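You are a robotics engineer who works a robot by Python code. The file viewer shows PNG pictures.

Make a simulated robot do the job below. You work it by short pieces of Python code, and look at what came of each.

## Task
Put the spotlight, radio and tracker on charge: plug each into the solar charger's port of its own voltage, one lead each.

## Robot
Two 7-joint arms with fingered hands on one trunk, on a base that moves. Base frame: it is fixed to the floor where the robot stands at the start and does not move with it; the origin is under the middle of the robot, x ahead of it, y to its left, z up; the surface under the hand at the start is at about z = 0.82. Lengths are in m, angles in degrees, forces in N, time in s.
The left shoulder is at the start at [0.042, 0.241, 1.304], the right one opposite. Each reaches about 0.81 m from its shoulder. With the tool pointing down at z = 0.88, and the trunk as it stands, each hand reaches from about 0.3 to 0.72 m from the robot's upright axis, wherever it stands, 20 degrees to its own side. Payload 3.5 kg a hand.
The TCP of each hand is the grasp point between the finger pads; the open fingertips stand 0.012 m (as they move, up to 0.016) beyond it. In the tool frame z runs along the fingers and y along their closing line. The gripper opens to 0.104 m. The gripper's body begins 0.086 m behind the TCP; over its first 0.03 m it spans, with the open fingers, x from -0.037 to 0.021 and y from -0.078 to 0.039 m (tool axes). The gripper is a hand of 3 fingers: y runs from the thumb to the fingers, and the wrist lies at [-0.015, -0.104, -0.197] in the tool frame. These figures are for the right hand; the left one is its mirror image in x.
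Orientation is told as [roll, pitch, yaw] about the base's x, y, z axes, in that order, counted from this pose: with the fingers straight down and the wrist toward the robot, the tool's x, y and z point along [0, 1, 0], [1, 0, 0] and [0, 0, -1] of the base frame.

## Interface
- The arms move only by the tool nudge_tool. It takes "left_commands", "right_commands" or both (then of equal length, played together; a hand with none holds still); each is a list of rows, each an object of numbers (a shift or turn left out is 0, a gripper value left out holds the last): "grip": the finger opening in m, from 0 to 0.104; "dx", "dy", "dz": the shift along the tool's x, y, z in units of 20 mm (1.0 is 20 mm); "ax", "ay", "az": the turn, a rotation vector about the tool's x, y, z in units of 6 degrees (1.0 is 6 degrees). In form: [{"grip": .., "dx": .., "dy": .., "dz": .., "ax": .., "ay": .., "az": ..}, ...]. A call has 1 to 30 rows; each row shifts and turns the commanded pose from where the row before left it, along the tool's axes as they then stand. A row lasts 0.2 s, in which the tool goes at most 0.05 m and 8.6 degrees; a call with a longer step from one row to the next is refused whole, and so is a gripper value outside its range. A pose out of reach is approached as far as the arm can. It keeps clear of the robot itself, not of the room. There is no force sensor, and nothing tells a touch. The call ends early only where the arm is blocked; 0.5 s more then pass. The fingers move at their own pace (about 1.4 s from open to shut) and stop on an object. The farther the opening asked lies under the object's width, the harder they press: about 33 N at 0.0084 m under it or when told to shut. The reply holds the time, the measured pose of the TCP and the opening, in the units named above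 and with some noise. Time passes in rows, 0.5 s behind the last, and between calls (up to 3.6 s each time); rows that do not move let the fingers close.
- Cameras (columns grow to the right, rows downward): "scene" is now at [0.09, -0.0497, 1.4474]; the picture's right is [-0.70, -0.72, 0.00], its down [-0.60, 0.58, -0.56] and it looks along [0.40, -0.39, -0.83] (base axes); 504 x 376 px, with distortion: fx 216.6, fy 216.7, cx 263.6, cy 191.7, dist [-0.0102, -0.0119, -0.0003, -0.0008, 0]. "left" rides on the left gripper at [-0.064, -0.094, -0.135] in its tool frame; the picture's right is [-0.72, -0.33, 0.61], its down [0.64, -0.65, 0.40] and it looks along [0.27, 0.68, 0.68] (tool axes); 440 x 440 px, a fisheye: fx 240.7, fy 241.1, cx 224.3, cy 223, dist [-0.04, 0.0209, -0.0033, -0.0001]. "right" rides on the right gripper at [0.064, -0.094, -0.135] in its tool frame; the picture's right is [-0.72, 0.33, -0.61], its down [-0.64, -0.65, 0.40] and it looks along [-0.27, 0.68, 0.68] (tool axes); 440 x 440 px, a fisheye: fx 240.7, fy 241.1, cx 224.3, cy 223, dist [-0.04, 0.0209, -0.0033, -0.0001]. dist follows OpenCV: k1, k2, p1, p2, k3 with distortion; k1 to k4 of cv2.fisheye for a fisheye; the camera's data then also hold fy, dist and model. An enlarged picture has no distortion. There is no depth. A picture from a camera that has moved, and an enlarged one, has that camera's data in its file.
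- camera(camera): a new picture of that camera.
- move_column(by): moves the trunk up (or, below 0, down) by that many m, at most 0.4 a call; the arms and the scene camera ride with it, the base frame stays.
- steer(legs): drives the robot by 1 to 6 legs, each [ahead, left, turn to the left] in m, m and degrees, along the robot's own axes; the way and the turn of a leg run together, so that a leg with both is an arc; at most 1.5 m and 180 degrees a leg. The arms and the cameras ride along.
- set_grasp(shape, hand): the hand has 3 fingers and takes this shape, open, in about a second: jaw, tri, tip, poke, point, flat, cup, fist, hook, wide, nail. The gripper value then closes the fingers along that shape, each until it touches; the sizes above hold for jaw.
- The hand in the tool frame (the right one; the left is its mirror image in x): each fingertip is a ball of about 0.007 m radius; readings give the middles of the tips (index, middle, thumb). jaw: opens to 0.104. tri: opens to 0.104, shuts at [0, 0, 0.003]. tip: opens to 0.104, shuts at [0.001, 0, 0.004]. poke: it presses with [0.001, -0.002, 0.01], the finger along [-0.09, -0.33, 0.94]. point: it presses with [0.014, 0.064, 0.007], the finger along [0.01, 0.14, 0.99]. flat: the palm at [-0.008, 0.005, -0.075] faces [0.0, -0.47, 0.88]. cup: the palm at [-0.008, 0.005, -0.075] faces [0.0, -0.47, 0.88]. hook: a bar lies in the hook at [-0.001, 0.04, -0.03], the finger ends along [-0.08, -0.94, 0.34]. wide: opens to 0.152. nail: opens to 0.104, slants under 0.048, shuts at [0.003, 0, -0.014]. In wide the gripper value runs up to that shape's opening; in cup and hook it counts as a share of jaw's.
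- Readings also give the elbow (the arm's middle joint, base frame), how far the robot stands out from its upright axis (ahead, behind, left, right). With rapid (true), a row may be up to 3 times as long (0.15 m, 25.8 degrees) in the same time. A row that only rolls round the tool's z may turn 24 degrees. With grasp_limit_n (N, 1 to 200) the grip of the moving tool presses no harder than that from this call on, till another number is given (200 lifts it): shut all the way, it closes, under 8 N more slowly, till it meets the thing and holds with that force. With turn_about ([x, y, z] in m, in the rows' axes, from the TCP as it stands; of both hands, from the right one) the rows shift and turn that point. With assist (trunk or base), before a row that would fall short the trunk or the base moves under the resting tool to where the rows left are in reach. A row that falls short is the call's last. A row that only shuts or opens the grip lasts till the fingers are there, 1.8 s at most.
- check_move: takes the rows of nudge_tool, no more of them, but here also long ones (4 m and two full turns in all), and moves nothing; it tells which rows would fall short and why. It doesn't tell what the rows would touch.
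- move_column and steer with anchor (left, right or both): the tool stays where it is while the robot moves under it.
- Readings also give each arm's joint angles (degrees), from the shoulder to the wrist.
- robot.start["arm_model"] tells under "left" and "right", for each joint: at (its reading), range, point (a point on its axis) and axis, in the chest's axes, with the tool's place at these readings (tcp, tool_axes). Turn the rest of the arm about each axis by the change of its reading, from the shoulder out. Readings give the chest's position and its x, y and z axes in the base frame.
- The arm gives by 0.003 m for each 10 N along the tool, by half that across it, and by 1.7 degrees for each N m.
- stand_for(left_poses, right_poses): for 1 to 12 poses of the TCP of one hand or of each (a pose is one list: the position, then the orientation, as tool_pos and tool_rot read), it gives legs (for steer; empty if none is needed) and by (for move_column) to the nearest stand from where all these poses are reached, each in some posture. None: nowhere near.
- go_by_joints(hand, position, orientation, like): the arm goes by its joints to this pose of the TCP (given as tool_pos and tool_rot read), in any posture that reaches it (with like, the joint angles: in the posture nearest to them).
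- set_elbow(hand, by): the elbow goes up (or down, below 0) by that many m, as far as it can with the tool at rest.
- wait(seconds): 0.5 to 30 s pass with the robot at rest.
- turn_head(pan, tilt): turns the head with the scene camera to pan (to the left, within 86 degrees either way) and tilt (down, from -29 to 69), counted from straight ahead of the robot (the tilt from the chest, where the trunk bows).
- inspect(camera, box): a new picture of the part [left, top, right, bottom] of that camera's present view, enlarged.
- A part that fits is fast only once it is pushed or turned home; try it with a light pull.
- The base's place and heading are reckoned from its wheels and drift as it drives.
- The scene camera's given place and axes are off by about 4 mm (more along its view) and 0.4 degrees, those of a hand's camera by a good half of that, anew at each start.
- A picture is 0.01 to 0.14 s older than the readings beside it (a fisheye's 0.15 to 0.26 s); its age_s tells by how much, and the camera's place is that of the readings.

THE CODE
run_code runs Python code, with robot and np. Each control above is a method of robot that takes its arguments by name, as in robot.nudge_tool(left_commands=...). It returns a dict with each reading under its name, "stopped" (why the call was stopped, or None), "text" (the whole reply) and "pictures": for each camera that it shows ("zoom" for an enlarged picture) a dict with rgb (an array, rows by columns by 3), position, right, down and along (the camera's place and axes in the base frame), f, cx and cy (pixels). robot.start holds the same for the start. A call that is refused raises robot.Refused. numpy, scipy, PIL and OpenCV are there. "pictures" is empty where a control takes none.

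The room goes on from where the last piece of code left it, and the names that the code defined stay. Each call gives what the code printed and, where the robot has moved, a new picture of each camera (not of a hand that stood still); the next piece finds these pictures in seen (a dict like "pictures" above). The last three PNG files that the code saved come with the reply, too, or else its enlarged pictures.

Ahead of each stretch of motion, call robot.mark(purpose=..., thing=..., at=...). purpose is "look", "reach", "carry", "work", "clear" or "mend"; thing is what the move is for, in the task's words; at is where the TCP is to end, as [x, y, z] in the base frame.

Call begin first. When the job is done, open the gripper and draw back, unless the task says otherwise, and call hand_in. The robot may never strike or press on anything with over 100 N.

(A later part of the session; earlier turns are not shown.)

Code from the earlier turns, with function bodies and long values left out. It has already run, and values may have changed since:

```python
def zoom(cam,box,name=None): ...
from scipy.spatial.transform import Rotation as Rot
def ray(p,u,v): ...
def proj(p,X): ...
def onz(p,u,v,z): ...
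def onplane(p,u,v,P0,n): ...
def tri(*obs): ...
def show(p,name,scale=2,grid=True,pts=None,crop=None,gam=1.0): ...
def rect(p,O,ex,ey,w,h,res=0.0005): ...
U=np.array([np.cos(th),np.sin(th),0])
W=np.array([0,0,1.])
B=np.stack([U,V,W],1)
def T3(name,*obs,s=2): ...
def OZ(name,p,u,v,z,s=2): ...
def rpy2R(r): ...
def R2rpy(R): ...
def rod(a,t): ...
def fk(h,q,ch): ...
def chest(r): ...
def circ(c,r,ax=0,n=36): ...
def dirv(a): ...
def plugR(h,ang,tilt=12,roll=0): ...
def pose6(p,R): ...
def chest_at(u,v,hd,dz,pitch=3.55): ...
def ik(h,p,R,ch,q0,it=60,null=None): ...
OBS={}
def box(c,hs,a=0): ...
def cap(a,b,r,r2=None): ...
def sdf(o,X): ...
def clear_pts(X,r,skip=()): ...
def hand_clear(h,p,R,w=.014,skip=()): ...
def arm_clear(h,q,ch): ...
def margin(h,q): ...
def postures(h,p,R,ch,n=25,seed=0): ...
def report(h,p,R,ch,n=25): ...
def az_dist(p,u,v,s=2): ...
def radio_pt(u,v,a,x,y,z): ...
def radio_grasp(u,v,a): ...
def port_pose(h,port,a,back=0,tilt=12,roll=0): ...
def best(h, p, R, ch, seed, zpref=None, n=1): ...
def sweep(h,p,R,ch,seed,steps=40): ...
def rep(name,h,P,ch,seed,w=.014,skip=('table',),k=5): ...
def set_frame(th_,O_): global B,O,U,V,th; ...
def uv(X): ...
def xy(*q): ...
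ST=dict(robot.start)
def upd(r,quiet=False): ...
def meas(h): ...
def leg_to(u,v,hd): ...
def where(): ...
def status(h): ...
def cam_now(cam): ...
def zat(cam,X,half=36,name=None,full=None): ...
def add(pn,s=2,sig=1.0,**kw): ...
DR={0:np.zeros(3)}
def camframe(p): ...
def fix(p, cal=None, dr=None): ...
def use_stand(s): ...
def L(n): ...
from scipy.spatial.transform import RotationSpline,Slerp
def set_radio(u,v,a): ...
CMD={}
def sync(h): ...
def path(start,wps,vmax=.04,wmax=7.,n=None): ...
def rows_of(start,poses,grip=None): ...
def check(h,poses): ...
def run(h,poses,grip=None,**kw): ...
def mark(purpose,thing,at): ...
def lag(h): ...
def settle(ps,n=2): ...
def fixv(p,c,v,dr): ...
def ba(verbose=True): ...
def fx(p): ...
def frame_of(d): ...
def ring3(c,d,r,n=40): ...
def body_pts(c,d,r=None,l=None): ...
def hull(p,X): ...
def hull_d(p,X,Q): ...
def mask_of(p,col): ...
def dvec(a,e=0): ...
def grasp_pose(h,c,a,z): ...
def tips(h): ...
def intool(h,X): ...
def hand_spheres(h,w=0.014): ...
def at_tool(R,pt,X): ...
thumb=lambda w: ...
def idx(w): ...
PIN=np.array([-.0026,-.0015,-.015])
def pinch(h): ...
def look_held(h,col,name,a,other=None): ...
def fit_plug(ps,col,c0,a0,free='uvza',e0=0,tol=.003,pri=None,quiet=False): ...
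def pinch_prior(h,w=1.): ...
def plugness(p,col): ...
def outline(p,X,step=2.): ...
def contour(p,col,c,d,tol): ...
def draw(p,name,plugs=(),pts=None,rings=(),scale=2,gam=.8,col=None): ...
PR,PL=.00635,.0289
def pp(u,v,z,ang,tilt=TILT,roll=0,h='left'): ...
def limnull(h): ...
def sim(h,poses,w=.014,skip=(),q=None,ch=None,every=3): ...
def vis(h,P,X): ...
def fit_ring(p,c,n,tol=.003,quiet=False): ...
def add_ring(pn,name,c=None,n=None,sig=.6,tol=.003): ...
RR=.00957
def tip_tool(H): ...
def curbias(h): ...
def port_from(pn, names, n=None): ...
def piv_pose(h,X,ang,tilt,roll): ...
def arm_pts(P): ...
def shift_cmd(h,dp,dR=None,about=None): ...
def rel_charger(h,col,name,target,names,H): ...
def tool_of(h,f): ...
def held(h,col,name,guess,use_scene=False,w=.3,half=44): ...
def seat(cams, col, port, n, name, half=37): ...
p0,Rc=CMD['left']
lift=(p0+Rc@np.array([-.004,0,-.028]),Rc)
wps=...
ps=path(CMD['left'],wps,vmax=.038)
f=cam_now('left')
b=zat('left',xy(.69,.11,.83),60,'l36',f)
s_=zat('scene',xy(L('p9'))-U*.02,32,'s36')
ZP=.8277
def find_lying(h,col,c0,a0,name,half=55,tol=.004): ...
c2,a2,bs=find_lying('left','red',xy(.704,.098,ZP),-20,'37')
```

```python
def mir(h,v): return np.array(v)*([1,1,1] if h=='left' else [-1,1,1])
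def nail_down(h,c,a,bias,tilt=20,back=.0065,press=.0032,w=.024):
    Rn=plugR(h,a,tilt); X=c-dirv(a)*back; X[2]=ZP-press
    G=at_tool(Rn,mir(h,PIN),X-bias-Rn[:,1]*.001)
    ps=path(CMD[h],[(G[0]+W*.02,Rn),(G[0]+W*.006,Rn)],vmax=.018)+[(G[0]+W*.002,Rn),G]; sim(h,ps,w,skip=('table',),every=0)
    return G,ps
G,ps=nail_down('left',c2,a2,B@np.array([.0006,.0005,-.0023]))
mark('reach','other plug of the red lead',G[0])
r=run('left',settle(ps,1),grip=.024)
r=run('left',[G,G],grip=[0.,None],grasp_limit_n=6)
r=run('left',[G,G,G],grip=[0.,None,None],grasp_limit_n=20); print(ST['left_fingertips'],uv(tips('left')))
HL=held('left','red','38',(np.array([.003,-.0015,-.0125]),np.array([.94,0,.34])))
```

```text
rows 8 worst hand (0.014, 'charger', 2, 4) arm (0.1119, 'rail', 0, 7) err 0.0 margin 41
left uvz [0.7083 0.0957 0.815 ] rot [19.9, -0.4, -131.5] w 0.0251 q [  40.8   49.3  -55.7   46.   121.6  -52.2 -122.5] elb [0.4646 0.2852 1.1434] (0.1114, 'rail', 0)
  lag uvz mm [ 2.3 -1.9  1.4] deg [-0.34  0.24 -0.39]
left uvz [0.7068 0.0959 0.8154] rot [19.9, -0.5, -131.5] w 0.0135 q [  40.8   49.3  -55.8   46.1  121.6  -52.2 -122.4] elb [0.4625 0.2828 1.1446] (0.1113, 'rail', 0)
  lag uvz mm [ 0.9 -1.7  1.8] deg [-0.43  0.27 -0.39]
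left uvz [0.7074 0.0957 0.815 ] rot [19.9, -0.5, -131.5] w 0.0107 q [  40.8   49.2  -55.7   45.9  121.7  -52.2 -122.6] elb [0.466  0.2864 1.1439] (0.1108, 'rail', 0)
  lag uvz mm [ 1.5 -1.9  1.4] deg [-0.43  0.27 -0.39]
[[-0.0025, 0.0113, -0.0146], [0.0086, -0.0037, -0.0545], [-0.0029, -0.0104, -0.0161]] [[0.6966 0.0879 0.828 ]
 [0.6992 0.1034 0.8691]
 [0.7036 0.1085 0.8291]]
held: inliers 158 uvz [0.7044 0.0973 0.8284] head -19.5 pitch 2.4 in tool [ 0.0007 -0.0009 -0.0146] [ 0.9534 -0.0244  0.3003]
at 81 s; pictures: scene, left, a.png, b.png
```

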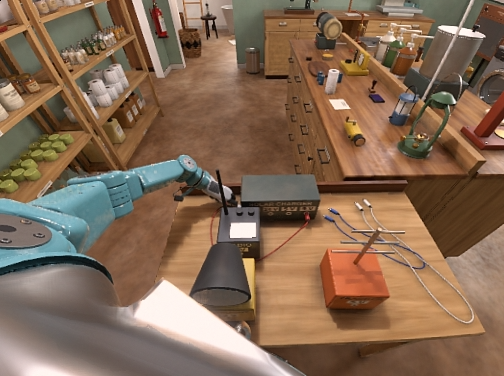

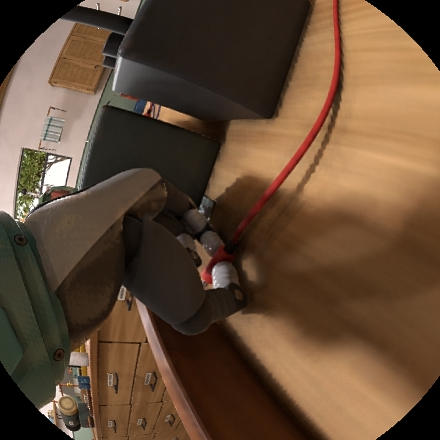

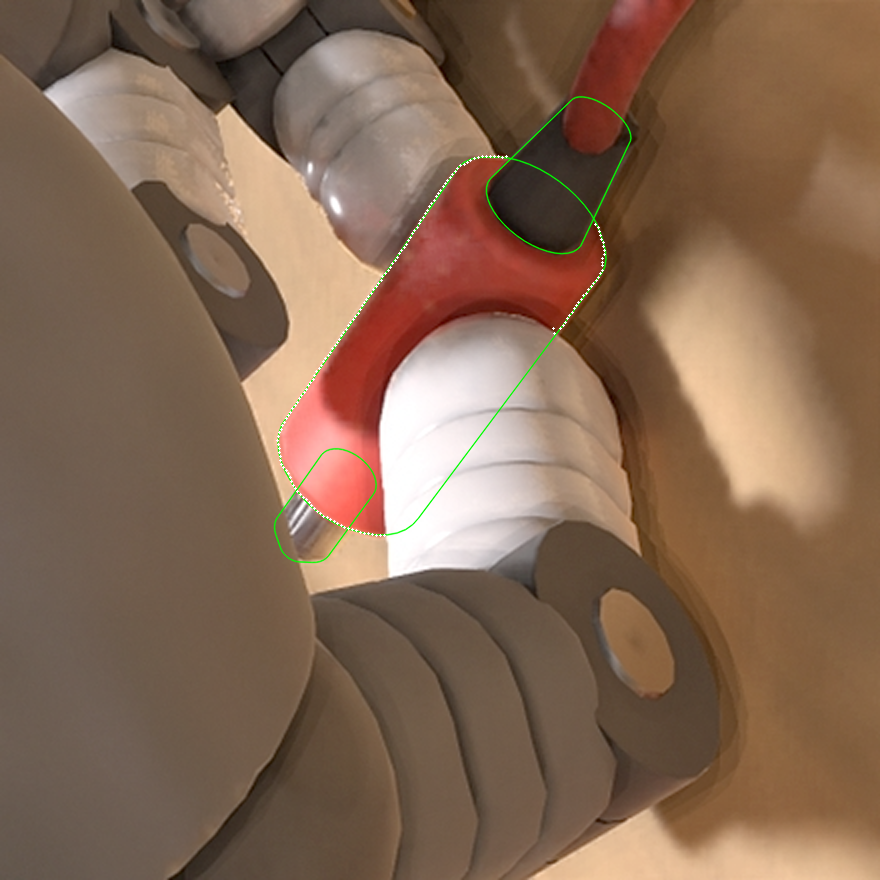

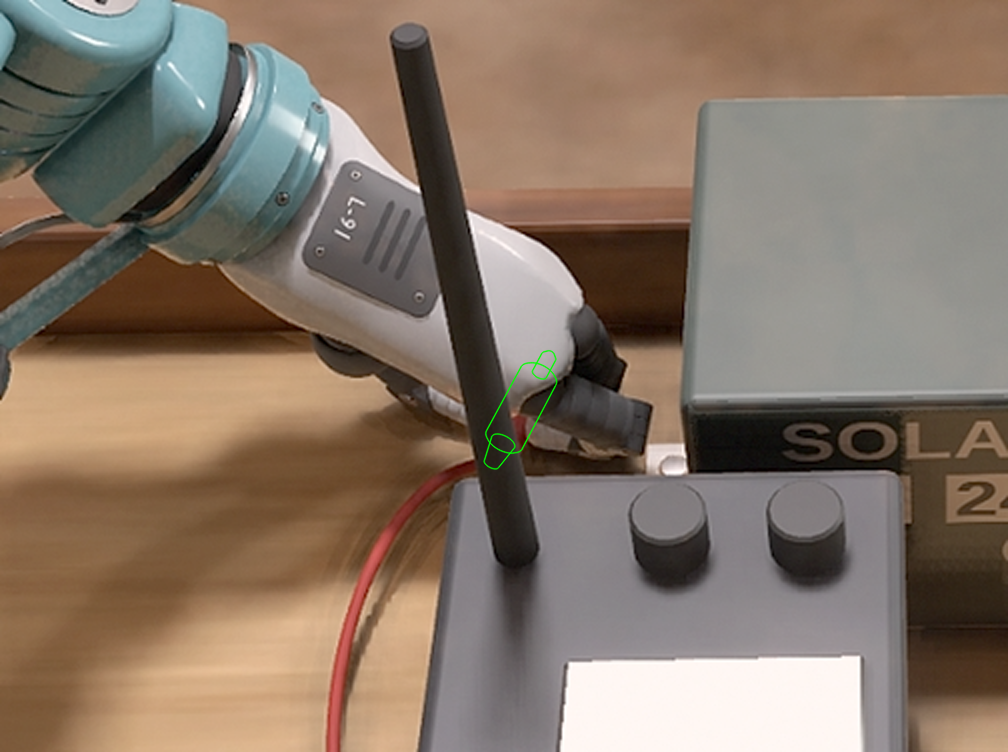

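```python
print({n:L(n) for n in('wBL','wBR','wFL','wFR','pR','kL','kR')})
RAD0=(.5335,.0355,-.5); I1=(.552,.178,-8); F1=(.536,.077,21)
def radio_grasp(u,v,a,z=.908): return radio_pt(u,v,a,-.006,0,z),plugR('right',a,0)
for st_ in [(.05,.06,0,0),(.05,.06,8,0),(.04,.08,12,0)]:
    ch=chest_at(*st_); print('STAND',st_)
    for n,g in dict(g0=RAD0,I1=I1,F1=F1).items():
        set_radio(*g); P=radio_grasp(*g); qs=postures('right',*P,ch,12); print(n,hand_clear('right',*P,.12,skip=('radio',)))
        qs=[q for q in qs if margin('right',q).min()>10]; qs.sort(key=lambda q:-fk('right',q,ch)[2][3][2])
        for q in qs[:3]: print('    ',q.round(0),uv(fk('right',q,ch)[2][3]).round(2),arm_clear('right',q,ch))
    set_radio(*I1); X=radio_pt(*I1,-.06-.018,0,.864); P=at_tool(plugR('left',I1[2],16,0),PIN,X); rep('left port','left',P,ch,ST['left_joint angles'],w=.012,k=3)
set_radio(*RAD0)
```

```text
{'wBL': array([0.5349, 0.0589, 0.9336]), 'wBR': array([ 0.5341, -0.0137,  0.9337]), 'wFL': array([0.4875, 0.059 , 0.9342]), 'wFR': array([ 0.4868, -0.0133,  0.9337]), 'pR': array([0.4742, 0.0364, 0.8634]), 'kL': array([0.5711, 0.0348, 0.9457]), 'kR': array([ 0.5703, -0.0002,  0.9462])}
STAND (0.05, 0.06, 0, 0)
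g0 (0.0148, 'aerial', 7)
     [  81.   19. -110.   71.  -59.   37.  122.] [ 0.38 -0.26  1.23] (0.0433, 'yagi', 6)
     [ 48.  14. -50.  71.  70. -72. -54.] [ 0.31 -0.23  1.1 ] (-0.0245, 'yagi', 7)
     [ 47.  13. -48.  71.  68. -73. -54.] [ 0.31 -0.23  1.1 ] (-0.0229, 'yagi', 7)
I1 (0.0148, 'aerial', 7)
     [  77.   -6. -106.   45.  115.  -38.  -45.] [ 0.37 -0.12  1.21] (0.0834, 'yagi', 12)
     [  75.   -6. -102.   45.  110.  -39.  -44.] [ 0.37 -0.12  1.2 ] (0.0775, 'yagi', 12)
     [ 55. -11. -51.  45.  58. -61. -47.] [ 0.33 -0.1   1.14] (0.0558, 'lamp', 5)
F1 (0.0148, 'aerial', 7)
     [ 57.   0. -51.  48.  75. -80. -80.] [ 0.34 -0.16  1.14] (0.0192, 'yagi', 10)
     [ 56.   0. -50.  48.  74. -81. -80.] [ 0.34 -0.16  1.14] (0.0195, 'yagi', 10)
left port hand (-0.0012, 'radio', 6)
     [ 15.  -1.  -0.  91.  38. -92. -98.] m 22.0 elb [0.18 0.3  1.01] (0.0905, 'radio', 0)
     [ 22.  25. -31.  91.  62. -69. -80.] m 46.0 elb [0.2  0.42 1.05] (0.0905, 'radio', 0)
     [ 63.  42. -97.  91.  94. -30. -69.] m 50.0 elb [0.3  0.48 1.18] (0.0905, 'radio', 0)
     [  87.   33. -136.   91.  155.   -9. -110.] m 9.0 elb [0.35 0.45 1.26] (0.0905, 'radio', 0)
STAND (0.05, 0.06, 8, 0)
g0 (0.0148, 'aerial', 7)
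     [  84.   31. -114.   83.  -63.   30.  129.] [ 0.41 -0.27  1.25] (0.0563, 'yagi', 6)
     [ 44.  26. -50.  83.  72. -68. -47.] [ 0.34 -0.26  1.1 ] (-0.0381, 'yagi', 7)
     [ 41.  24. -44.  83.  68. -72. -49.] [ 0.33 -0.25  1.09] (-0.0376, 'yagi', 7)
I1 (0.0148, 'aerial', 7)
     [  80.    7. -110.   62.  108.  -31.  -31.] [ 0.41 -0.14  1.22] (0.0823, 'yagi', 12)
     [ 50.   2. -49.  62.  56. -64. -37.] [ 0.35 -0.13  1.11] (0.0285, 'yagi', 12)
     [ 50.   1. -49.  62.  55. -64. -38.] [ 0.35 -0.13  1.11] (0.0298, 'yagi', 12)
F1 (0.0148, 'aerial', 7)
     [ 51.  14. -49.  64.  77. -79. -72.] [ 0.36 -0.19  1.12] (-0.0173, 'yagi', 10)
     [ 50.  13. -46.  64.  74. -81. -72.] [ 0.36 -0.19  1.11] (-0.015, 'yagi', 10)
left port hand (-0.0012, 'radio', 6)
     [ 21.  -2. -10.  82.  40. -88. -98.] m 21.0 elb [0.18 0.31 1.03] (0.0905, 'radio', 0)
     [ 30.  18. -38.  82.  62. -70. -84.] m 41.0 elb [0.2  0.4  1.05] (0.0905, 'radio', 0)
     [ 64.  31. -97.  82. 100. -34. -77.] m 50.0 elb [0.27 0.47 1.17] (0.0905, 'radio', 0)
     [  86.   22. -134.   82.  159.  -15. -113.] m 5.0 elb [0.32 0.43 1.25] (0.0904, 'radio', 0)
STAND (0.04, 0.08, 12, 0)
g0 (0.0148, 'aerial', 7)
     [  84.   40. -114.   86.  -63.   30.  127.] [ 0.4  -0.27  1.25] (0.0576, 'yagi', 6)
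     [ 43.  35. -49.  86.  76. -65. -47.] [ 0.34 -0.26  1.11] (-0.0327, 'yagi', 7)
     [ 38.  31. -40.  86.  71. -71. -49.] [ 0.32 -0.25  1.09] (-0.0361, 'yagi', 7)
I1 (0.0148, 'aerial', 7)
     [  85.   15. -117.   69.  113.  -25.  -31.] [ 0.43 -0.14  1.24] (0.1021, 'aerial', 0)
     [ 47.  10. -47.  69.  57. -65. -36.] [ 0.35 -0.13  1.1 ] (0.0236, 'yagi', 12)
     [ 47.  10. -47.  69.  57. -65. -36.] [ 0.35 -0.13  1.1 ] (0.0243, 'yagi', 12)
F1 (0.0148, 'aerial', 7)
     [  84.   27. -115.   69.  -44.   46.   97.] [ 0.42 -0.2   1.25] (0.0815, 'yagi', 8)
     [ 49.  22. -48.  69.  80. -78. -71.] [ 0.36 -0.19  1.12] (-0.0198, 'yagi', 10)
     [ 47.  20. -42.  69.  75. -82. -72.] [ 0.36 -0.18  1.11] (-0.0153, 'yagi', 10)
left port hand (-0.0012, 'radio', 6)
     [ 27.  -6. -16.  73.  39. -85. -98.] m 17.0 elb [0.18 0.32 1.04] (0.0905, 'radio', 0)
     [ 34.   9. -40.  73.  60. -71. -86.] m 32.0 elb [0.19 0.39 1.06] (0.0905, 'radio', 0)
     [ 63.  22. -92.  73.  98. -39. -79.] m 45.0 elb [0.26 0.46 1.15] (0.0905, 'radio', 0)
     [  84.   14. -130.   73.  153.  -20. -106.] m 11.0 elb [0.3  0.43 1.23] (0.0905, 'radio', 0)
at 81 s; pictures: none, as the robot has not moved
```

```python
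ST2=(.05,.06,6,0); ch2=chest_at(*ST2); chn=chest(ST)
Ppre2=(xy(.49,-.03,1.17),plugR('right',0,0))
def carry_frame(P,cha,chb): R=chb[1]@cha[1].T; return chb[0]+R@(P[0]-cha[0]),R@P[1]
Ppre1=carry_frame(Ppre2,ch2,chn); print(uv(Ppre1[0]),R2rpy(Ppre1[1]))
sync('right'); ps=path(CMD['right'],[(xy(.30,-.47,1.19),Slerp([0,1],Rot.from_matrix([CMD['right'][1],Ppre1[1]]))(.55).as_matrix()),Ppre1]); q=sim('right',ps,.104,every=3); check('right',ps)
ps2=path(Ppre2,[(radio_grasp(*RAD0)[0]+W*.1,radio_grasp(*RAD0)[1]),radio_grasp(*RAD0)]); q2=sim('right',ps2,.14,skip=('radio',),q=q,ch=ch2)
ps3=path(ps2[-1],[radio_grasp(*I1)],vmax=.02); OBS.pop('aerial');OBS.pop('knobs'); q3=sim('right',ps3,.12,skip=('radio',),q=q2,ch=ch2)
ps4=path(ps3[-1],[radio_grasp(*F1)],vmax=.02); q4=sim('right',ps4,.12,skip=('radio',),q=q3,ch=ch2); set_radio(*RAD0)
```

```text
[ 0.3556 -0.3444  1.1706] [-0.0362 -0.0282 31.3239]
0 [ 0.117 -0.564  1.144] [  5. 147. -41. 129.  34.   7.  94.] e 0.0014 elb [-0.11 -0.39  1.55] (0.3255, 'table', 0) (0.4198, 'yagi', 23)
3 [ 0.217 -0.528  1.175] [ -4. 147. -20. 121.  12.  16. 115.] e 0.0095 elb [-0.07 -0.41  1.55] (0.2293, 'yagi', 0) (0.3926, 'yagi', 0)
6 [ 0.289 -0.481  1.189] [-14. 146.  -1. 113.  -2.  25. 121.] e 0.0 elb [-0.03 -0.42  1.53] (0.1539, 'yagi', 0) (0.354, 'yagi', 0)
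9 [ 0.331 -0.424  1.187] [-25. 143.  17. 108. -11.  33. 120.] e 0.0 elb [-0.   -0.45  1.51] (0.0964, 'yagi', 0) (0.3146, 'yagi', 0)
12 [ 0.355 -0.353  1.173] [-38. 144.  35. 106. -18.  39. 116.] e 0.0 elb [ 0.04 -0.46  1.48] (0.0698, 'yagi', 4) (0.2668, 'yagi', 0)
13 [ 0.356 -0.344  1.171] [-40. 144.  37. 106. -21.  40. 117.] e 0.0 elb [ 0.05 -0.47  1.47] (0.0672, 'yagi', 4) (0.2611, 'yagi', 0)
rows 14 worst hand (0.0672, 'yagi', 4, 13) arm (0.2611, 'yagi', 0, 13) err 0.0143 margin 0
check: every row is in reach
0 [ 0.494 -0.023  1.16 ] [-42. 144.  39. 105. -23.  39. 119.] e 0.0 elb [ 0.33 -0.31  1.47] (0.0714, 'aerial', 4) (0.2459, 'yagi', 1)
3 [0.522 0.026 1.066] [-66. 147.  52.  95. -41.  34. 128.] e 0.0151 elb [ 0.38 -0.29  1.38] (0.0259, 'aerial', 6) (0.1783, 'yagi', 3)
6 [0.528 0.036 0.957] [-66. 147.  43.  90. -25.  21. 109.] e 0.1363 elb [ 0.38 -0.3   1.38] (0.0148, 'aerial', 7) (0.157, 'yagi', 3)
8 [0.528 0.036 0.908] [-66. 147.  39.  88. -11.  17.  93.] e 0.1926 elb [ 0.38 -0.3   1.37] (0.0148, 'aerial', 7) (0.1494, 'yagi', 2)
rows 9 worst hand (0.0148, 'aerial', 7, 5) arm (0.1494, 'yagi', 2, 8) err 0.1926 margin 0
0 [0.528 0.042 0.908] [-66. 147.  39.  88. -10.  17.  93.] e 0.1974 elb [ 0.38 -0.3   1.37] (0.0734, 'lamp', 16) (0.149, 'yagi', 2)
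3 [0.536 0.098 0.908] [-66. 147.  42.  87. -19.  12. 108.] e 0.2497 elb [ 0.38 -0.3   1.38] (0.0374, 'lamp', 16) (0.1599, 'yagi', 3)
6 [0.543 0.154 0.908] [-66. 147.  44.  86. -35.   8. 131.] e 0.3063 elb [ 0.38 -0.3   1.38] (0.032, 'lamp', 16) (0.1675, 'yagi', 3)
8 [0.546 0.179 0.908] [-66. 147.  44.  86. -48.   6. 147.] e 0.3327 elb [ 0.38 -0.3   1.38] (0.0349, 'lamp', 17) (0.1697, 'yagi', 3)
rows 9 worst hand (0.0312, 'lamp', 16, 5) arm (0.149, 'yagi', 2, 0) err 0.3327 margin 0
0 [0.545 0.173 0.908] [-66. 147.  48.  86. -53.  10. 148.] e 0.3275 elb [ 0.38 -0.29  1.38] (0.0355, 'lamp', 17) (0.1806, 'yagi', 3)
3 [0.537 0.118 0.908] [-66. 147.  46.  82. -20.  23.  99.] e 0.2847 elb [ 0.38 -0.29  1.38] (0.0569, 'lamp', 16) (0.185, 'yagi', 4)
6 [0.53  0.075 0.908] [-66. 147.  43.  78. -12.  34.  81.] e 0.2582 elb [ 0.38 -0.3   1.38] (0.0513, 'charger', 9) (0.1845, 'yagi', 4)
rows 7 worst hand (0.0355, 'lamp', 17, 0) arm (0.1806, 'yagi', 3, 0) err 0.3275 margin 0
at 81 s; pictures: scene
```

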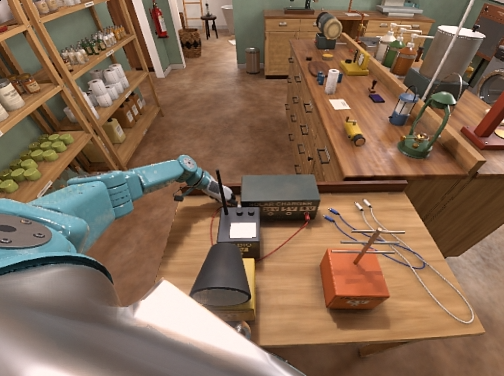

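```python
def jsim(h,q1,ch=None,q0=None,w=.104,n=12,show_=False):
    ch=ch or chest(ST); q0=np.array(ST[h+'_joint angles']) if q0 is None else q0; out=[]
    for t in np.linspace(0,1,n):
        q=q0+t*(q1-q0); p,R,P,A=fk(h,q,ch); out.append((min(hand_clear(h,p,R,w)[0],arm_clear(h,q,ch)[0]),uv(p)))
        if show_: print(round(t,2),uv(p).round(3),hand_clear(h,p,R,w),arm_clear(h,q,ch))
    X=np.array([o[1] for o in out]); return round(min(o[0] for o in out),3),X[:,2].min().round(3),np.linalg.norm(np.diff(X,axis=0),axis=1).sum().round(2)
for seed in ([88,40,-112,95,-65,40,125],[88,40,-112,95,115,-40,-55]):
    qs=sweep('right',*Ppre2,ch2,seed)
    for q in qs:
        z=fk('right',q,ch2)[2][3][2]
        if 1.26<z<1.40:
            OBSb=dict(OBS); qa=q
            for pz in ps2+ps3+ps4: qa,e=ik('right',*pz,ch2,qa,24,limnull('right'))
            print(q.round(0),round(z,3),jsim('right',q),'end',qa.round(0),uv(fk('right',qa,ch2)[2][3]).round(2),round(e,4))
```

```text
[ 81.  47. -62. 106. -76.  78. 154.] 1.27 (0.063, np.float64(1.14), np.float64(0.35)) end [ 63.  16. -73.  60. -84.  67. 107.] [ 0.38 -0.2   1.16] 0.0
[ 85.  48. -67. 106. -74.  74. 153.] 1.284 (0.064, np.float64(1.14), np.float64(0.35)) end [ 65.  16. -77.  60. -80.  65. 107.] [ 0.38 -0.21  1.17] 0.0
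[ 90.  49. -73. 106. -72.  71. 152.] 1.297 (0.065, np.float64(1.14), np.float64(0.35)) end [ 67.  17. -81.  60. -77.  63. 106.] [ 0.39 -0.21  1.17] 0.0
[ 94.  50. -78. 106. -69.  69. 151.] 1.311 (0.066, np.float64(1.14), np.float64(0.35)) end [ 68.  17. -85.  60. -73.  61. 106.] [ 0.39 -0.21  1.18] 0.0
[ 98.  50. -84. 106. -67.  66. 150.] 1.324 (0.066, np.float64(1.14), np.float64(0.35)) end [ 70.  17. -88.  60. -70.  60. 105.] [ 0.39 -0.21  1.19] 0.0
[102.  50. -89. 106. -64.  63. 148.] 1.337 (0.067, np.float64(1.14), np.float64(0.35)) end [ 72.  17. -92.  60. -67.  58. 105.] [ 0.4  -0.21  1.19] 0.0
[106.  50. -95. 106. -61.  61. 147.] 1.35 (0.067, np.float64(1.14), np.float64(0.35)) end [ 74.  17. -95.  60. -64.  57. 104.] [ 0.4  -0.21  1.2 ] 0.0
[ 111.   50. -100.  106.  -59.   58.  145.] 1.362 (0.067, np.float64(1.14), np.float64(0.35)) end [ 75.  17. -98.  60. -60.  55. 103.] [ 0.4  -0.21  1.21] 0.0
[ 115.   49. -106.  106.  -56.   56.  143.] 1.375 (0.067, np.float64(1.14), np.float64(0.35)) end [  77.   17. -102.   60.  -57.   54.  102.] [ 0.4  -0.2   1.21] 0.0
[ 119.   48. -111.  106.  -52.   53.  141.] 1.388 (0.067, np.float64(1.139), np.float64(0.35)) end [  78.   16. -105.   60.  -54.   52.  101.] [ 0.41 -0.2   1.22] 0.0
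[ 81.  47. -62. 106. 104. -78. -26.] 1.27 (0.041, np.float64(1.076), np.float64(0.49)) end [ 63.  16. -73.  60.  96. -68. -73.] [ 0.38 -0.2   1.16] 0.0
[ 85.  48. -67. 106. 106. -74. -27.] 1.284 (0.041, np.float64(1.075), np.float64(0.49)) end [ 65.  16. -77.  60.  99. -65. -73.] [ 0.38 -0.21  1.17] 0.0
[ 90.  49. -73. 106. 108. -71. -28.] 1.297 (0.042, np.float64(1.074), np.float64(0.49)) end [ 66.  17. -81.  60. 103. -64. -73.] [ 0.39 -0.21  1.17] 0.0
[ 94.  50. -78. 106. 111. -69. -29.] 1.31 (0.042, np.float64(1.073), np.float64(0.49)) end [ 68.  17. -84.  60. 106. -62. -74.] [ 0.39 -0.21  1.18] 0.0
[ 98.  50. -84. 106. 113. -66. -30.] 1.324 (0.043, np.float64(1.071), np.float64(0.5)) end [ 70.  17. -88.  60. 110. -60. -75.] [ 0.39 -0.21  1.19] 0.0
[102.  50. -89. 106. 116. -63. -32.] 1.337 (0.043, np.float64(1.07), np.float64(0.5)) end [ 72.  17. -92.  60. 113. -58. -75.] [ 0.4  -0.21  1.19] 0.0
[106.  50. -95. 106. 119. -61. -33.] 1.349 (0.043, np.float64(1.068), np.float64(0.5)) end [ 74.  17. -95.  60. 116. -57. -76.] [ 0.4  -0.21  1.2 ] 0.0
[ 111.   50. -100.  106.  121.  -58.  -35.] 1.362 (0.044, np.float64(1.066), np.float64(0.5)) end [ 75.  17. -98.  60. 120. -55. -77.] [ 0.4  -0.21  1.21] 0.0
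[ 115.   49. -106.  106.  124.  -56.  -37.] 1.375 (0.044, np.float64(1.064), np.float64(0.5)) end [  77.   17. -102.   60.  123.  -54.  -78.] [ 0.4  -0.2   1.21] 0.0
[ 119.   48. -111.  106.  128.  -53.  -39.] 1.388 (0.044, np.float64(1.062), np.float64(0.5)) end [  78.   16. -105.   60.  126.  -52.  -79.] [ 0.41 -0.2   1.22] 0.0
at 81 s; pictures: none, as the robot has not moved
```

```python
qR=np.array([124,47,-118,106,-48,50,139.]); qR,e=ik('right',*Ppre2,ch2,qR); print(qR,jsim('right',qR))
OBS.pop('aerial');OBS.pop('knobs'); q=sim('right',ps2+ps3+ps4,.12,skip=('radio',),q=qR,ch=ch2,every=4); set_radio(*RAD0)
p0,Rc=CMD['left']
ps=[(p0+W*h,Rc) for h in(.008,.016,.026)]
wps=[pp(.665,.13,.885,-19,20),pp(.585,.19,.93,-15,18),pp(.49,.21,.95,-10,17)]
ps+=path(ps[-1],wps,vmax=.03); q=sim('left',ps,.012,skip=('table',),every=0)
for t in (.3,.6,1): 
    q,e=ik('left',*ps[-1],chest_at(.066-.016*t,.06*t,-32+38*t,0),q,24,limnull('left')); print(q.round(0),e)
mark('carry','red lead to the radio',ps[-1][0])
r=run('left',settle(ps,2))
HL=held('left','red','39',HL)
```

```text
[ 123.5532   46.8677 -117.5456  105.7722  -47.626    50.2857  137.8783] (0.067, np.float64(1.135), np.float64(0.36))
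0 [ 0.494 -0.023  1.16 ] [ 122.   45. -118.  105.  -48.   49.  138.] e 0.0 elb [ 0.34 -0.35  1.4 ] (0.1353, 'lamp', 0) (0.2352, 'yagi', 3)
4 [0.527 0.034 1.031] [ 104.   32. -120.   92.  -52.   35.  133.] e 0.0 elb [ 0.4  -0.28  1.34] (0.1002, 'lamp', 0) (0.1493, 'yagi', 4)
8 [0.528 0.036 0.908] [  87.   27. -120.   80.  -54.   29.  123.] e 0.0 elb [ 0.4  -0.26  1.26] (0.0781, 'charger', 9) (0.0617, 'yagi', 6)
12 [0.536 0.098 0.908] [  87.   16. -121.   73.  -53.   25.  131.] e 0.0 elb [ 0.41 -0.2   1.26] (0.0374, 'lamp', 16) (0.0832, 'yagi', 8)
16 [0.545 0.173 0.908] [  86.    2. -122.   60.  -52.   26.  138.] e 0.0 elb [ 0.41 -0.13  1.25] (0.0337, 'lamp', 17) (0.1007, 'lamp', 2)
20 [0.54  0.136 0.908] [  83.    9. -114.   60.  -51.   36.  120.] e 0.0 elb [ 0.41 -0.16  1.23] (0.047, 'lamp', 16) (0.0847, 'yagi', 9)
24 [0.53  0.075 0.908] [  80.   16. -109.   60.  -49.   51.   99.] e 0.0 elb [ 0.41 -0.2   1.23] (0.0513, 'charger', 9) (0.065, 'yagi', 9)
rows 25 worst hand (0.0312, 'lamp', 16, 14) arm (0.0617, 'yagi', 6, 8) err 0.0 margin 24
rows 14 worst hand (0.0127, 'radio', 2, 6) arm (0.1195, 'rail', 0, 0) err 0.0 margin 5
[ -3.  85. -28. 118. 100. -30. -74.] 5.664740072780463e-16
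[ 21.  55. -32. 109.  81. -60. -69.] 2.424595488662573e-16
[ 41.  30. -45.  93.  75. -72. -74.] 3.191555743189287e-16
left uvz [0.498  0.2073 0.9333] rot [16.6, 0.0, -120.4] w 0.007 q [  35.3  105.8  -85.6  122.3  157.5  -12.7 -129.8] elb [0.3667 0.4479 1.3506] (0.2143, 'aerial', 0)
  lag uvz mm [ 1.5 -0.  -3.1] deg [0.07 0.39 0.02]
held: inliers 142 uvz [0.4946 0.2082 0.947 ] head -11.4 pitch 2.2 in tool [ 0.0005 -0.0022 -0.0134] [0.9683 0.0241 0.2488]
at 85 s; pictures: scene, left, a.png, b.png
```

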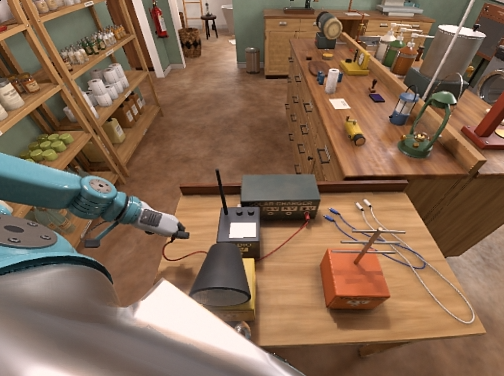

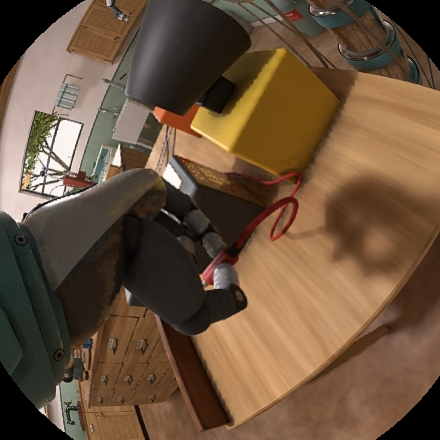

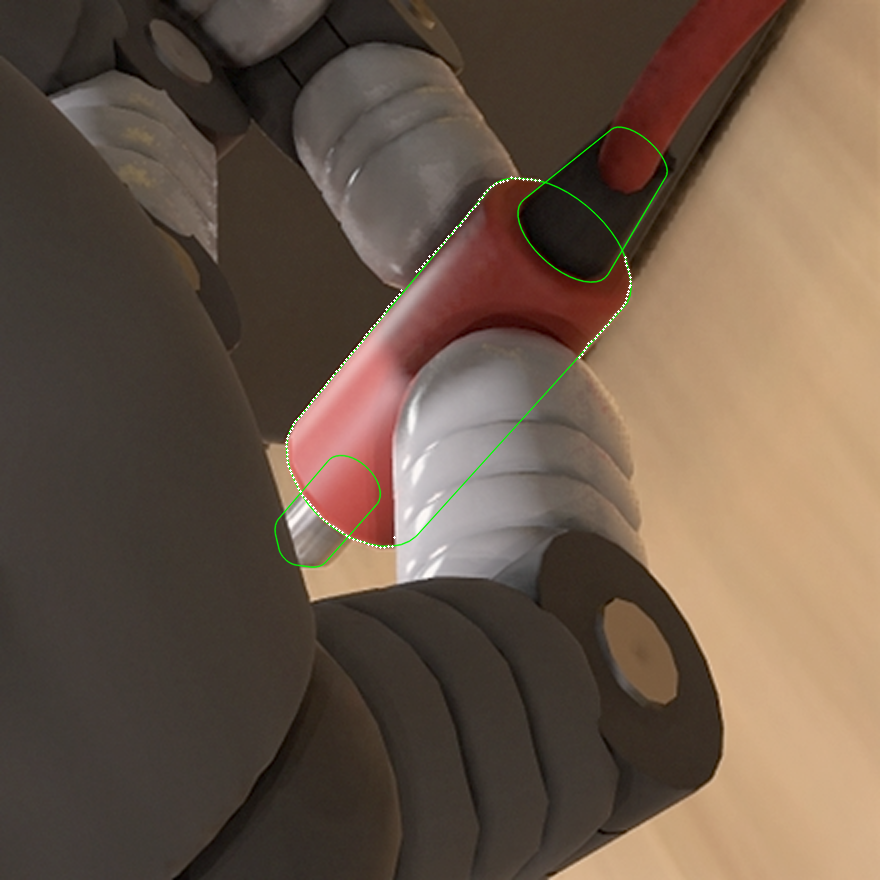

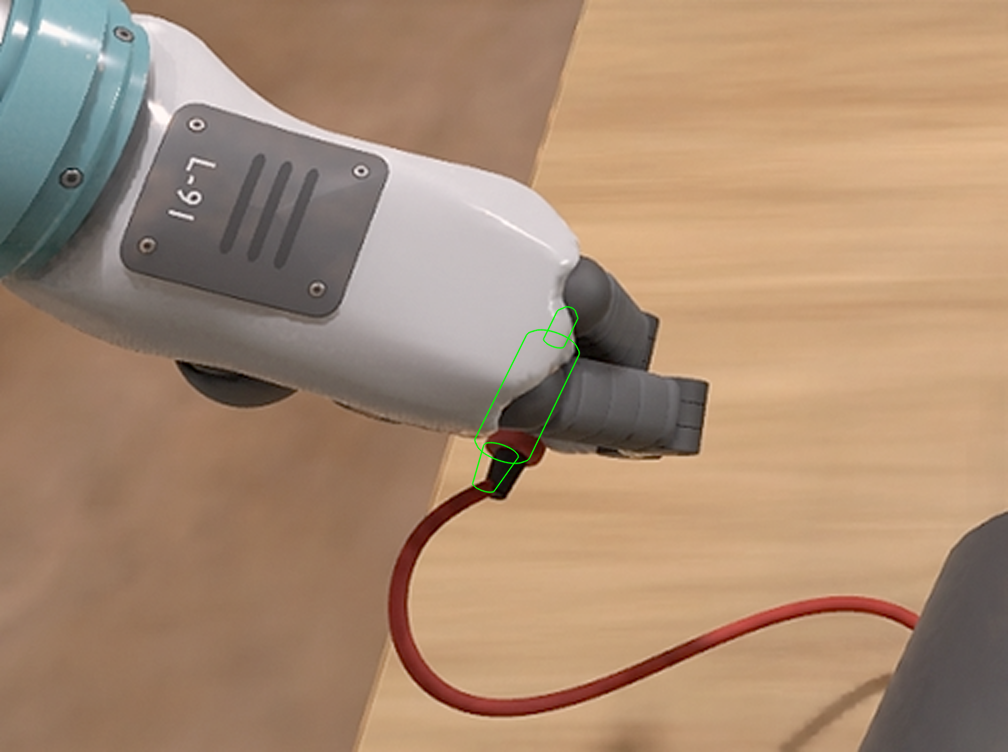

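```python
q=np.array(ST['left_joint angles'])
for t in np.linspace(0,1,11)[1:]:
    q,e=ik('left',*CMD['left'],chest_at(.066-.016*t,.06*t,-32.3+38.3*t,0),q,24,limnull('left')); print(q.round(0),round(e,4))
mark('reach','radio',Ppre1[0])
r=upd(robot.go_by_joints(hand='right',position=[float(v) for v in Ppre1[0]],orientation=[float(v) for v in R2rpy(Ppre1[1])],like=[float(v) for v in qR])); status('right'); print(ST['time_s'])
r=upd(robot.set_grasp(shape='wide',hand='right')); print(ST['right_fingertips'],ST['right_gripper_width']); status('left')
```

```text
[  19.  102.  -66.  122.  143.  -12. -114.] 0.0
[  1.  97. -42. 120. 122. -16. -92.] 0.0
[ -4.  86. -26. 118. 101. -29. -75.] 0.0
[  4.  73. -25. 116.  90. -44. -70.] 0.0
[ 14.  63. -28. 113.  85. -54. -69.] 0.0
[ 21.  56. -32. 109.  82. -60. -69.] 0.0
[ 28.  49. -36. 106.  79. -64. -70.] 0.0
[ 33.  43. -40. 102.  78. -67. -71.] 0.0
[ 37.  36. -43.  97.  76. -69. -72.] 0.0
[ 41.  30. -46.  93.  75. -71. -74.] 0.0
right uvz [ 0.356  -0.3429  1.1706] rot [-0.3, -0.1, 31.3] w 0.1036 q [ 122.8   47.5 -115.9  106.1  -48.8   51.1  138.9] elb [ 0.0345 -0.506   1.4012] (0.2612, 'yagi', 0)
88.7
[[0.0058, 0.0818, -0.0134], [-0.0111, 0.081, -0.0129], [-0.0009, -0.0828, -0.0142]] 0.1511
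left uvz [0.4984 0.2072 0.9333] rot [17.1, 0.1, -120.4] w 0.0072 q [  35.9  105.8  -86.3  122.4  158.   -12.3 -130.7] elb [0.3641 0.4458 1.3493] (0.2149, 'aerial', 0)
at 90 s; pictures: scene, right
```

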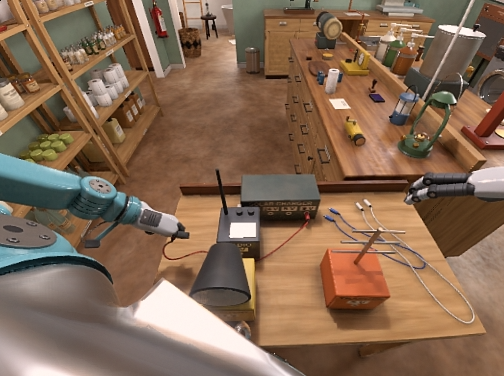

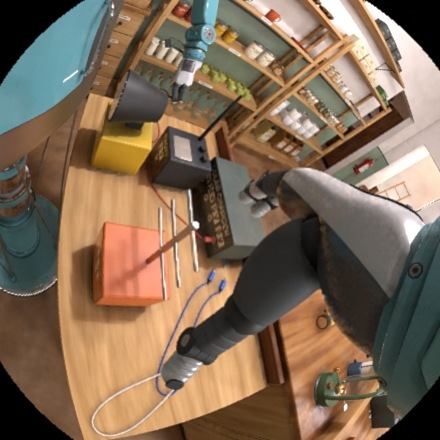

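```python
sync('right')
f=cam_now('right')
a=zat('right',xy(.60,-.14,.864),37,'r40',f); draw(fx(a),'a',[(xy(L('p9'))-U*PL/2,U)],rings=[(xy(L(n)),U,RR) for n in('p5','p24')],gam=.7)
p,R=meas('left'); b=zat('right',p+W*.03,37,'r40h',f); draw(fx(b),'b',[(p+R@HL[0],R@HL[1])],pts=[p+R@np.array(x) for x in([.028,.03,-.06],[.028,.03,-.09],[.02,.04,-.035])],gam=.7)
c=zat('right',xy(.36,.03,.87),45,'r40s',f); draw(fx(c),'c',gam=.7);
```

```text
at 90 s; pictures: a.png, b.png, c.png
```

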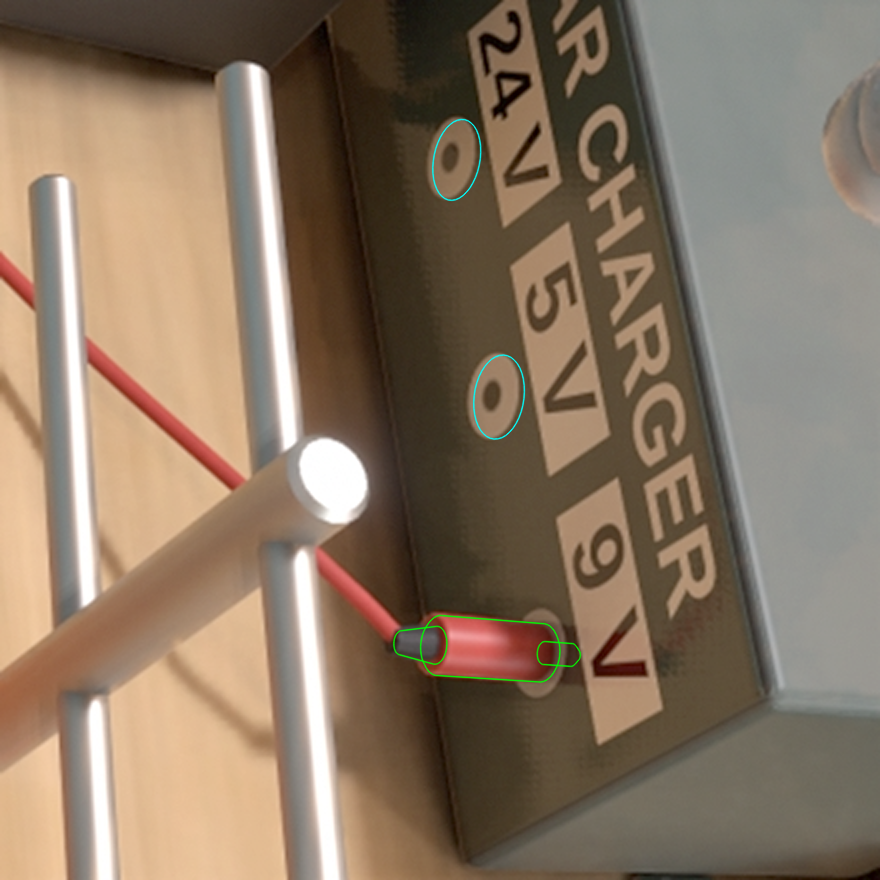

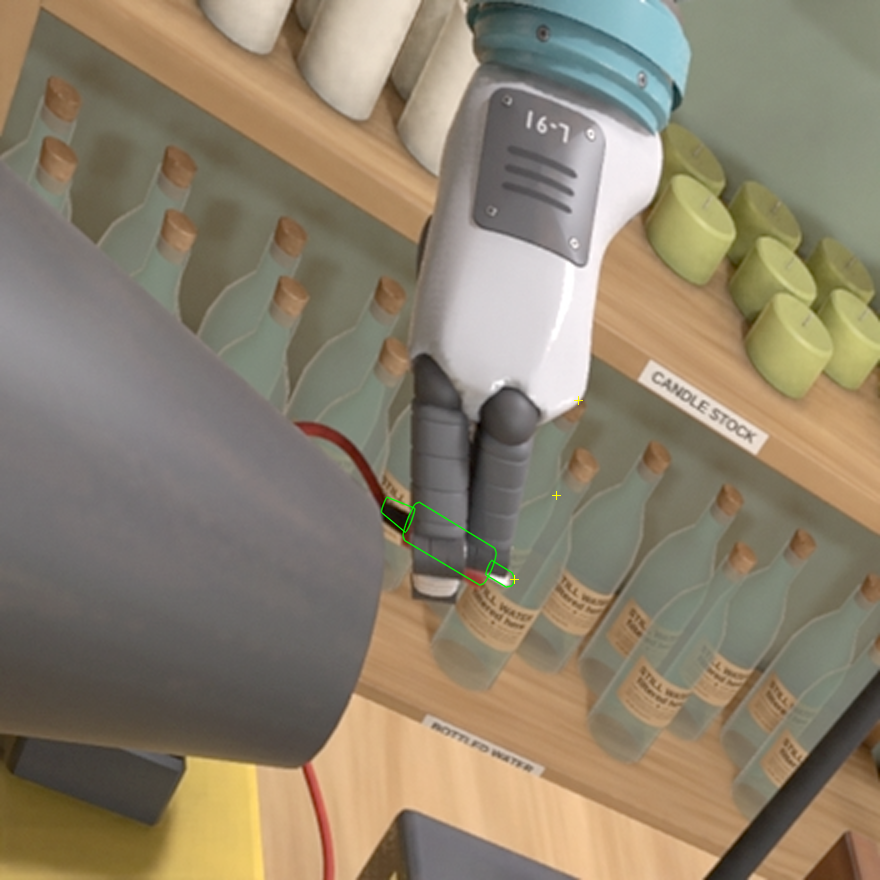

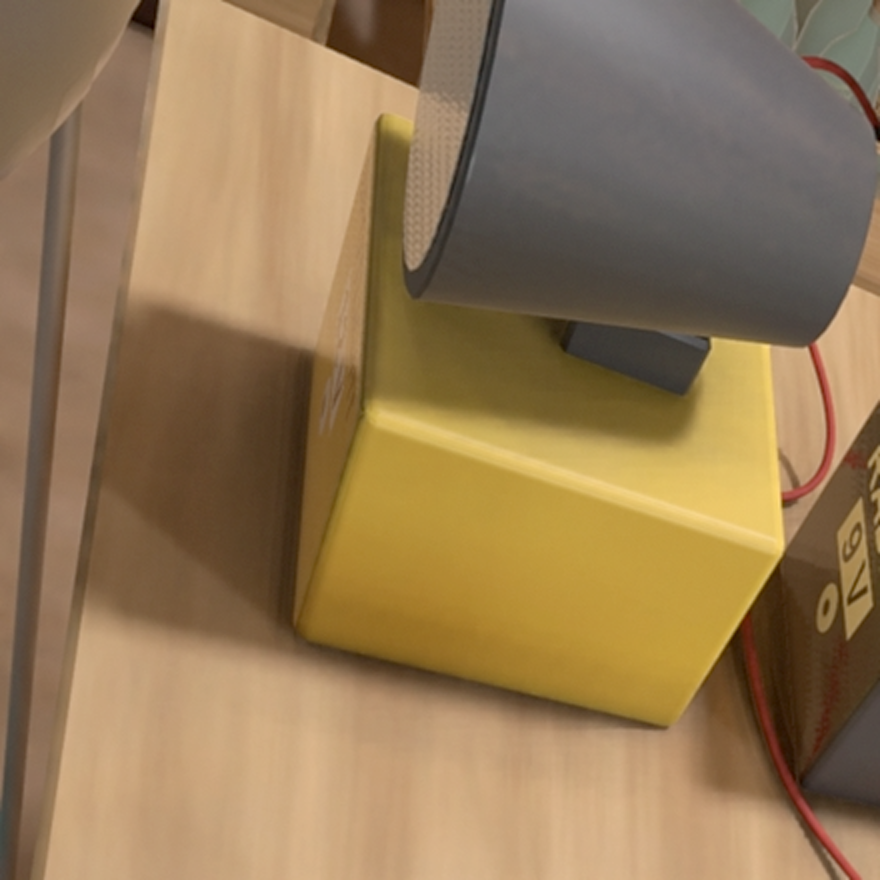

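```python
for n in('p5','p24'): add_ring('r40',n)
add('r40',mast=(333,480),sig=2); add('r40s',pR=(827,608),sig=1.5)
def world_pose(P): return uv(P[0]),B.T@P[1]
mark('reach','radio',Ppre2[0])
before=chest(ST); lg=leg_to(*ST2[:3]); print(lg)
r=upd(robot.steer(legs=[lg],anchor='left')); STAND=2; DR[2]=DR[1].copy(); where(); status('left'); lag('left'); status('right'); print(ST['time_s'])
r=upd(robot.turn_head(pan=2,tilt=50))
```

```text
ring [ 0.6169 -0.1239  0.862 ] r 9.7 mad 0.05 90
ring [ 0.6173 -0.0618  0.8622] r 9.63 mad 0.087 90
[-0.02750770151646309, 0.05808491556483571, 38.27520148785731]
base [0.0551 0.0648] 5.4 chest z 1.3073
left uvz [0.4995 0.2024 0.9316] rot [16.9, -0.1, -121.0] w 0.0073 q [ 43.8  32.9 -51.6  92.4  78.2 -66.4 -72.9] elb [0.2415 0.4654 1.1155] (0.2111, 'aerial', 0)
  lag uvz mm [ 2.9 -5.  -4.8] deg [-0.08  0.12 -0.58]
right uvz [ 0.4909 -0.0327  1.1714] rot [-0.3, -0.1, 68.9] w 0.1517 q [ 122.2   47.4 -116.   106.   -49.    50.7  138.6] elb [ 0.3361 -0.3588  1.4007] (0.2418, 'yagi', 3)
95.3
at 97 s; pictures: scene, right, left
```

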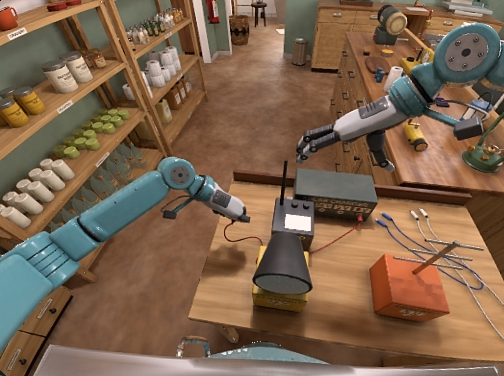

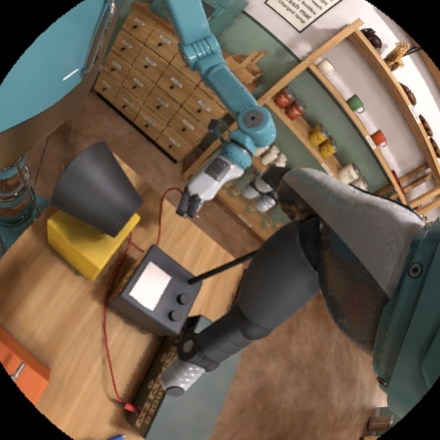

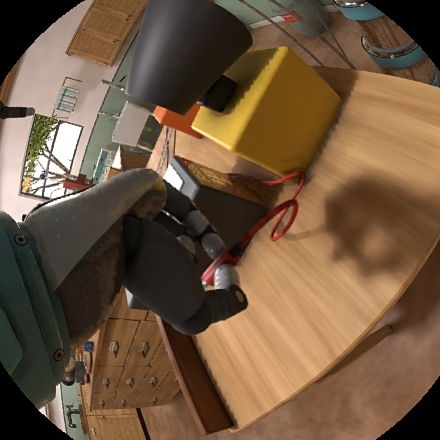

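```python
import inspect as _i, time
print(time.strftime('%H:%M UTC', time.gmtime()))
sync('left'); sync('right')
status()
names=['upd','meas','sync','status','lag','where','leg_to','mark','path','settle','run','rows_of','check','sim','plugR','pp','at_tool','shift_cmd','curbias','radio_pt','radio_grasp','cam_now','zat','fx','draw','add','add_ring','fit_ring','ba','L','use_stand','fit_plug','held','tip_tool','tool_of','vis','rel_charger','find_lying','nail_down','seat','hand_clear','arm_clear','set_radio','xy','uv']
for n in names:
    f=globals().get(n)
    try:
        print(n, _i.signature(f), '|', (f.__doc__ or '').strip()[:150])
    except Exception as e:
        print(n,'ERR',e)
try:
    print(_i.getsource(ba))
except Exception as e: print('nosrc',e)
```

```text
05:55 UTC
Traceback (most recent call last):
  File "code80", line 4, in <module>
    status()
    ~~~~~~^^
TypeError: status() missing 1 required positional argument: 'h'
at 97 s; pictures: none, as the robot has not moved
```

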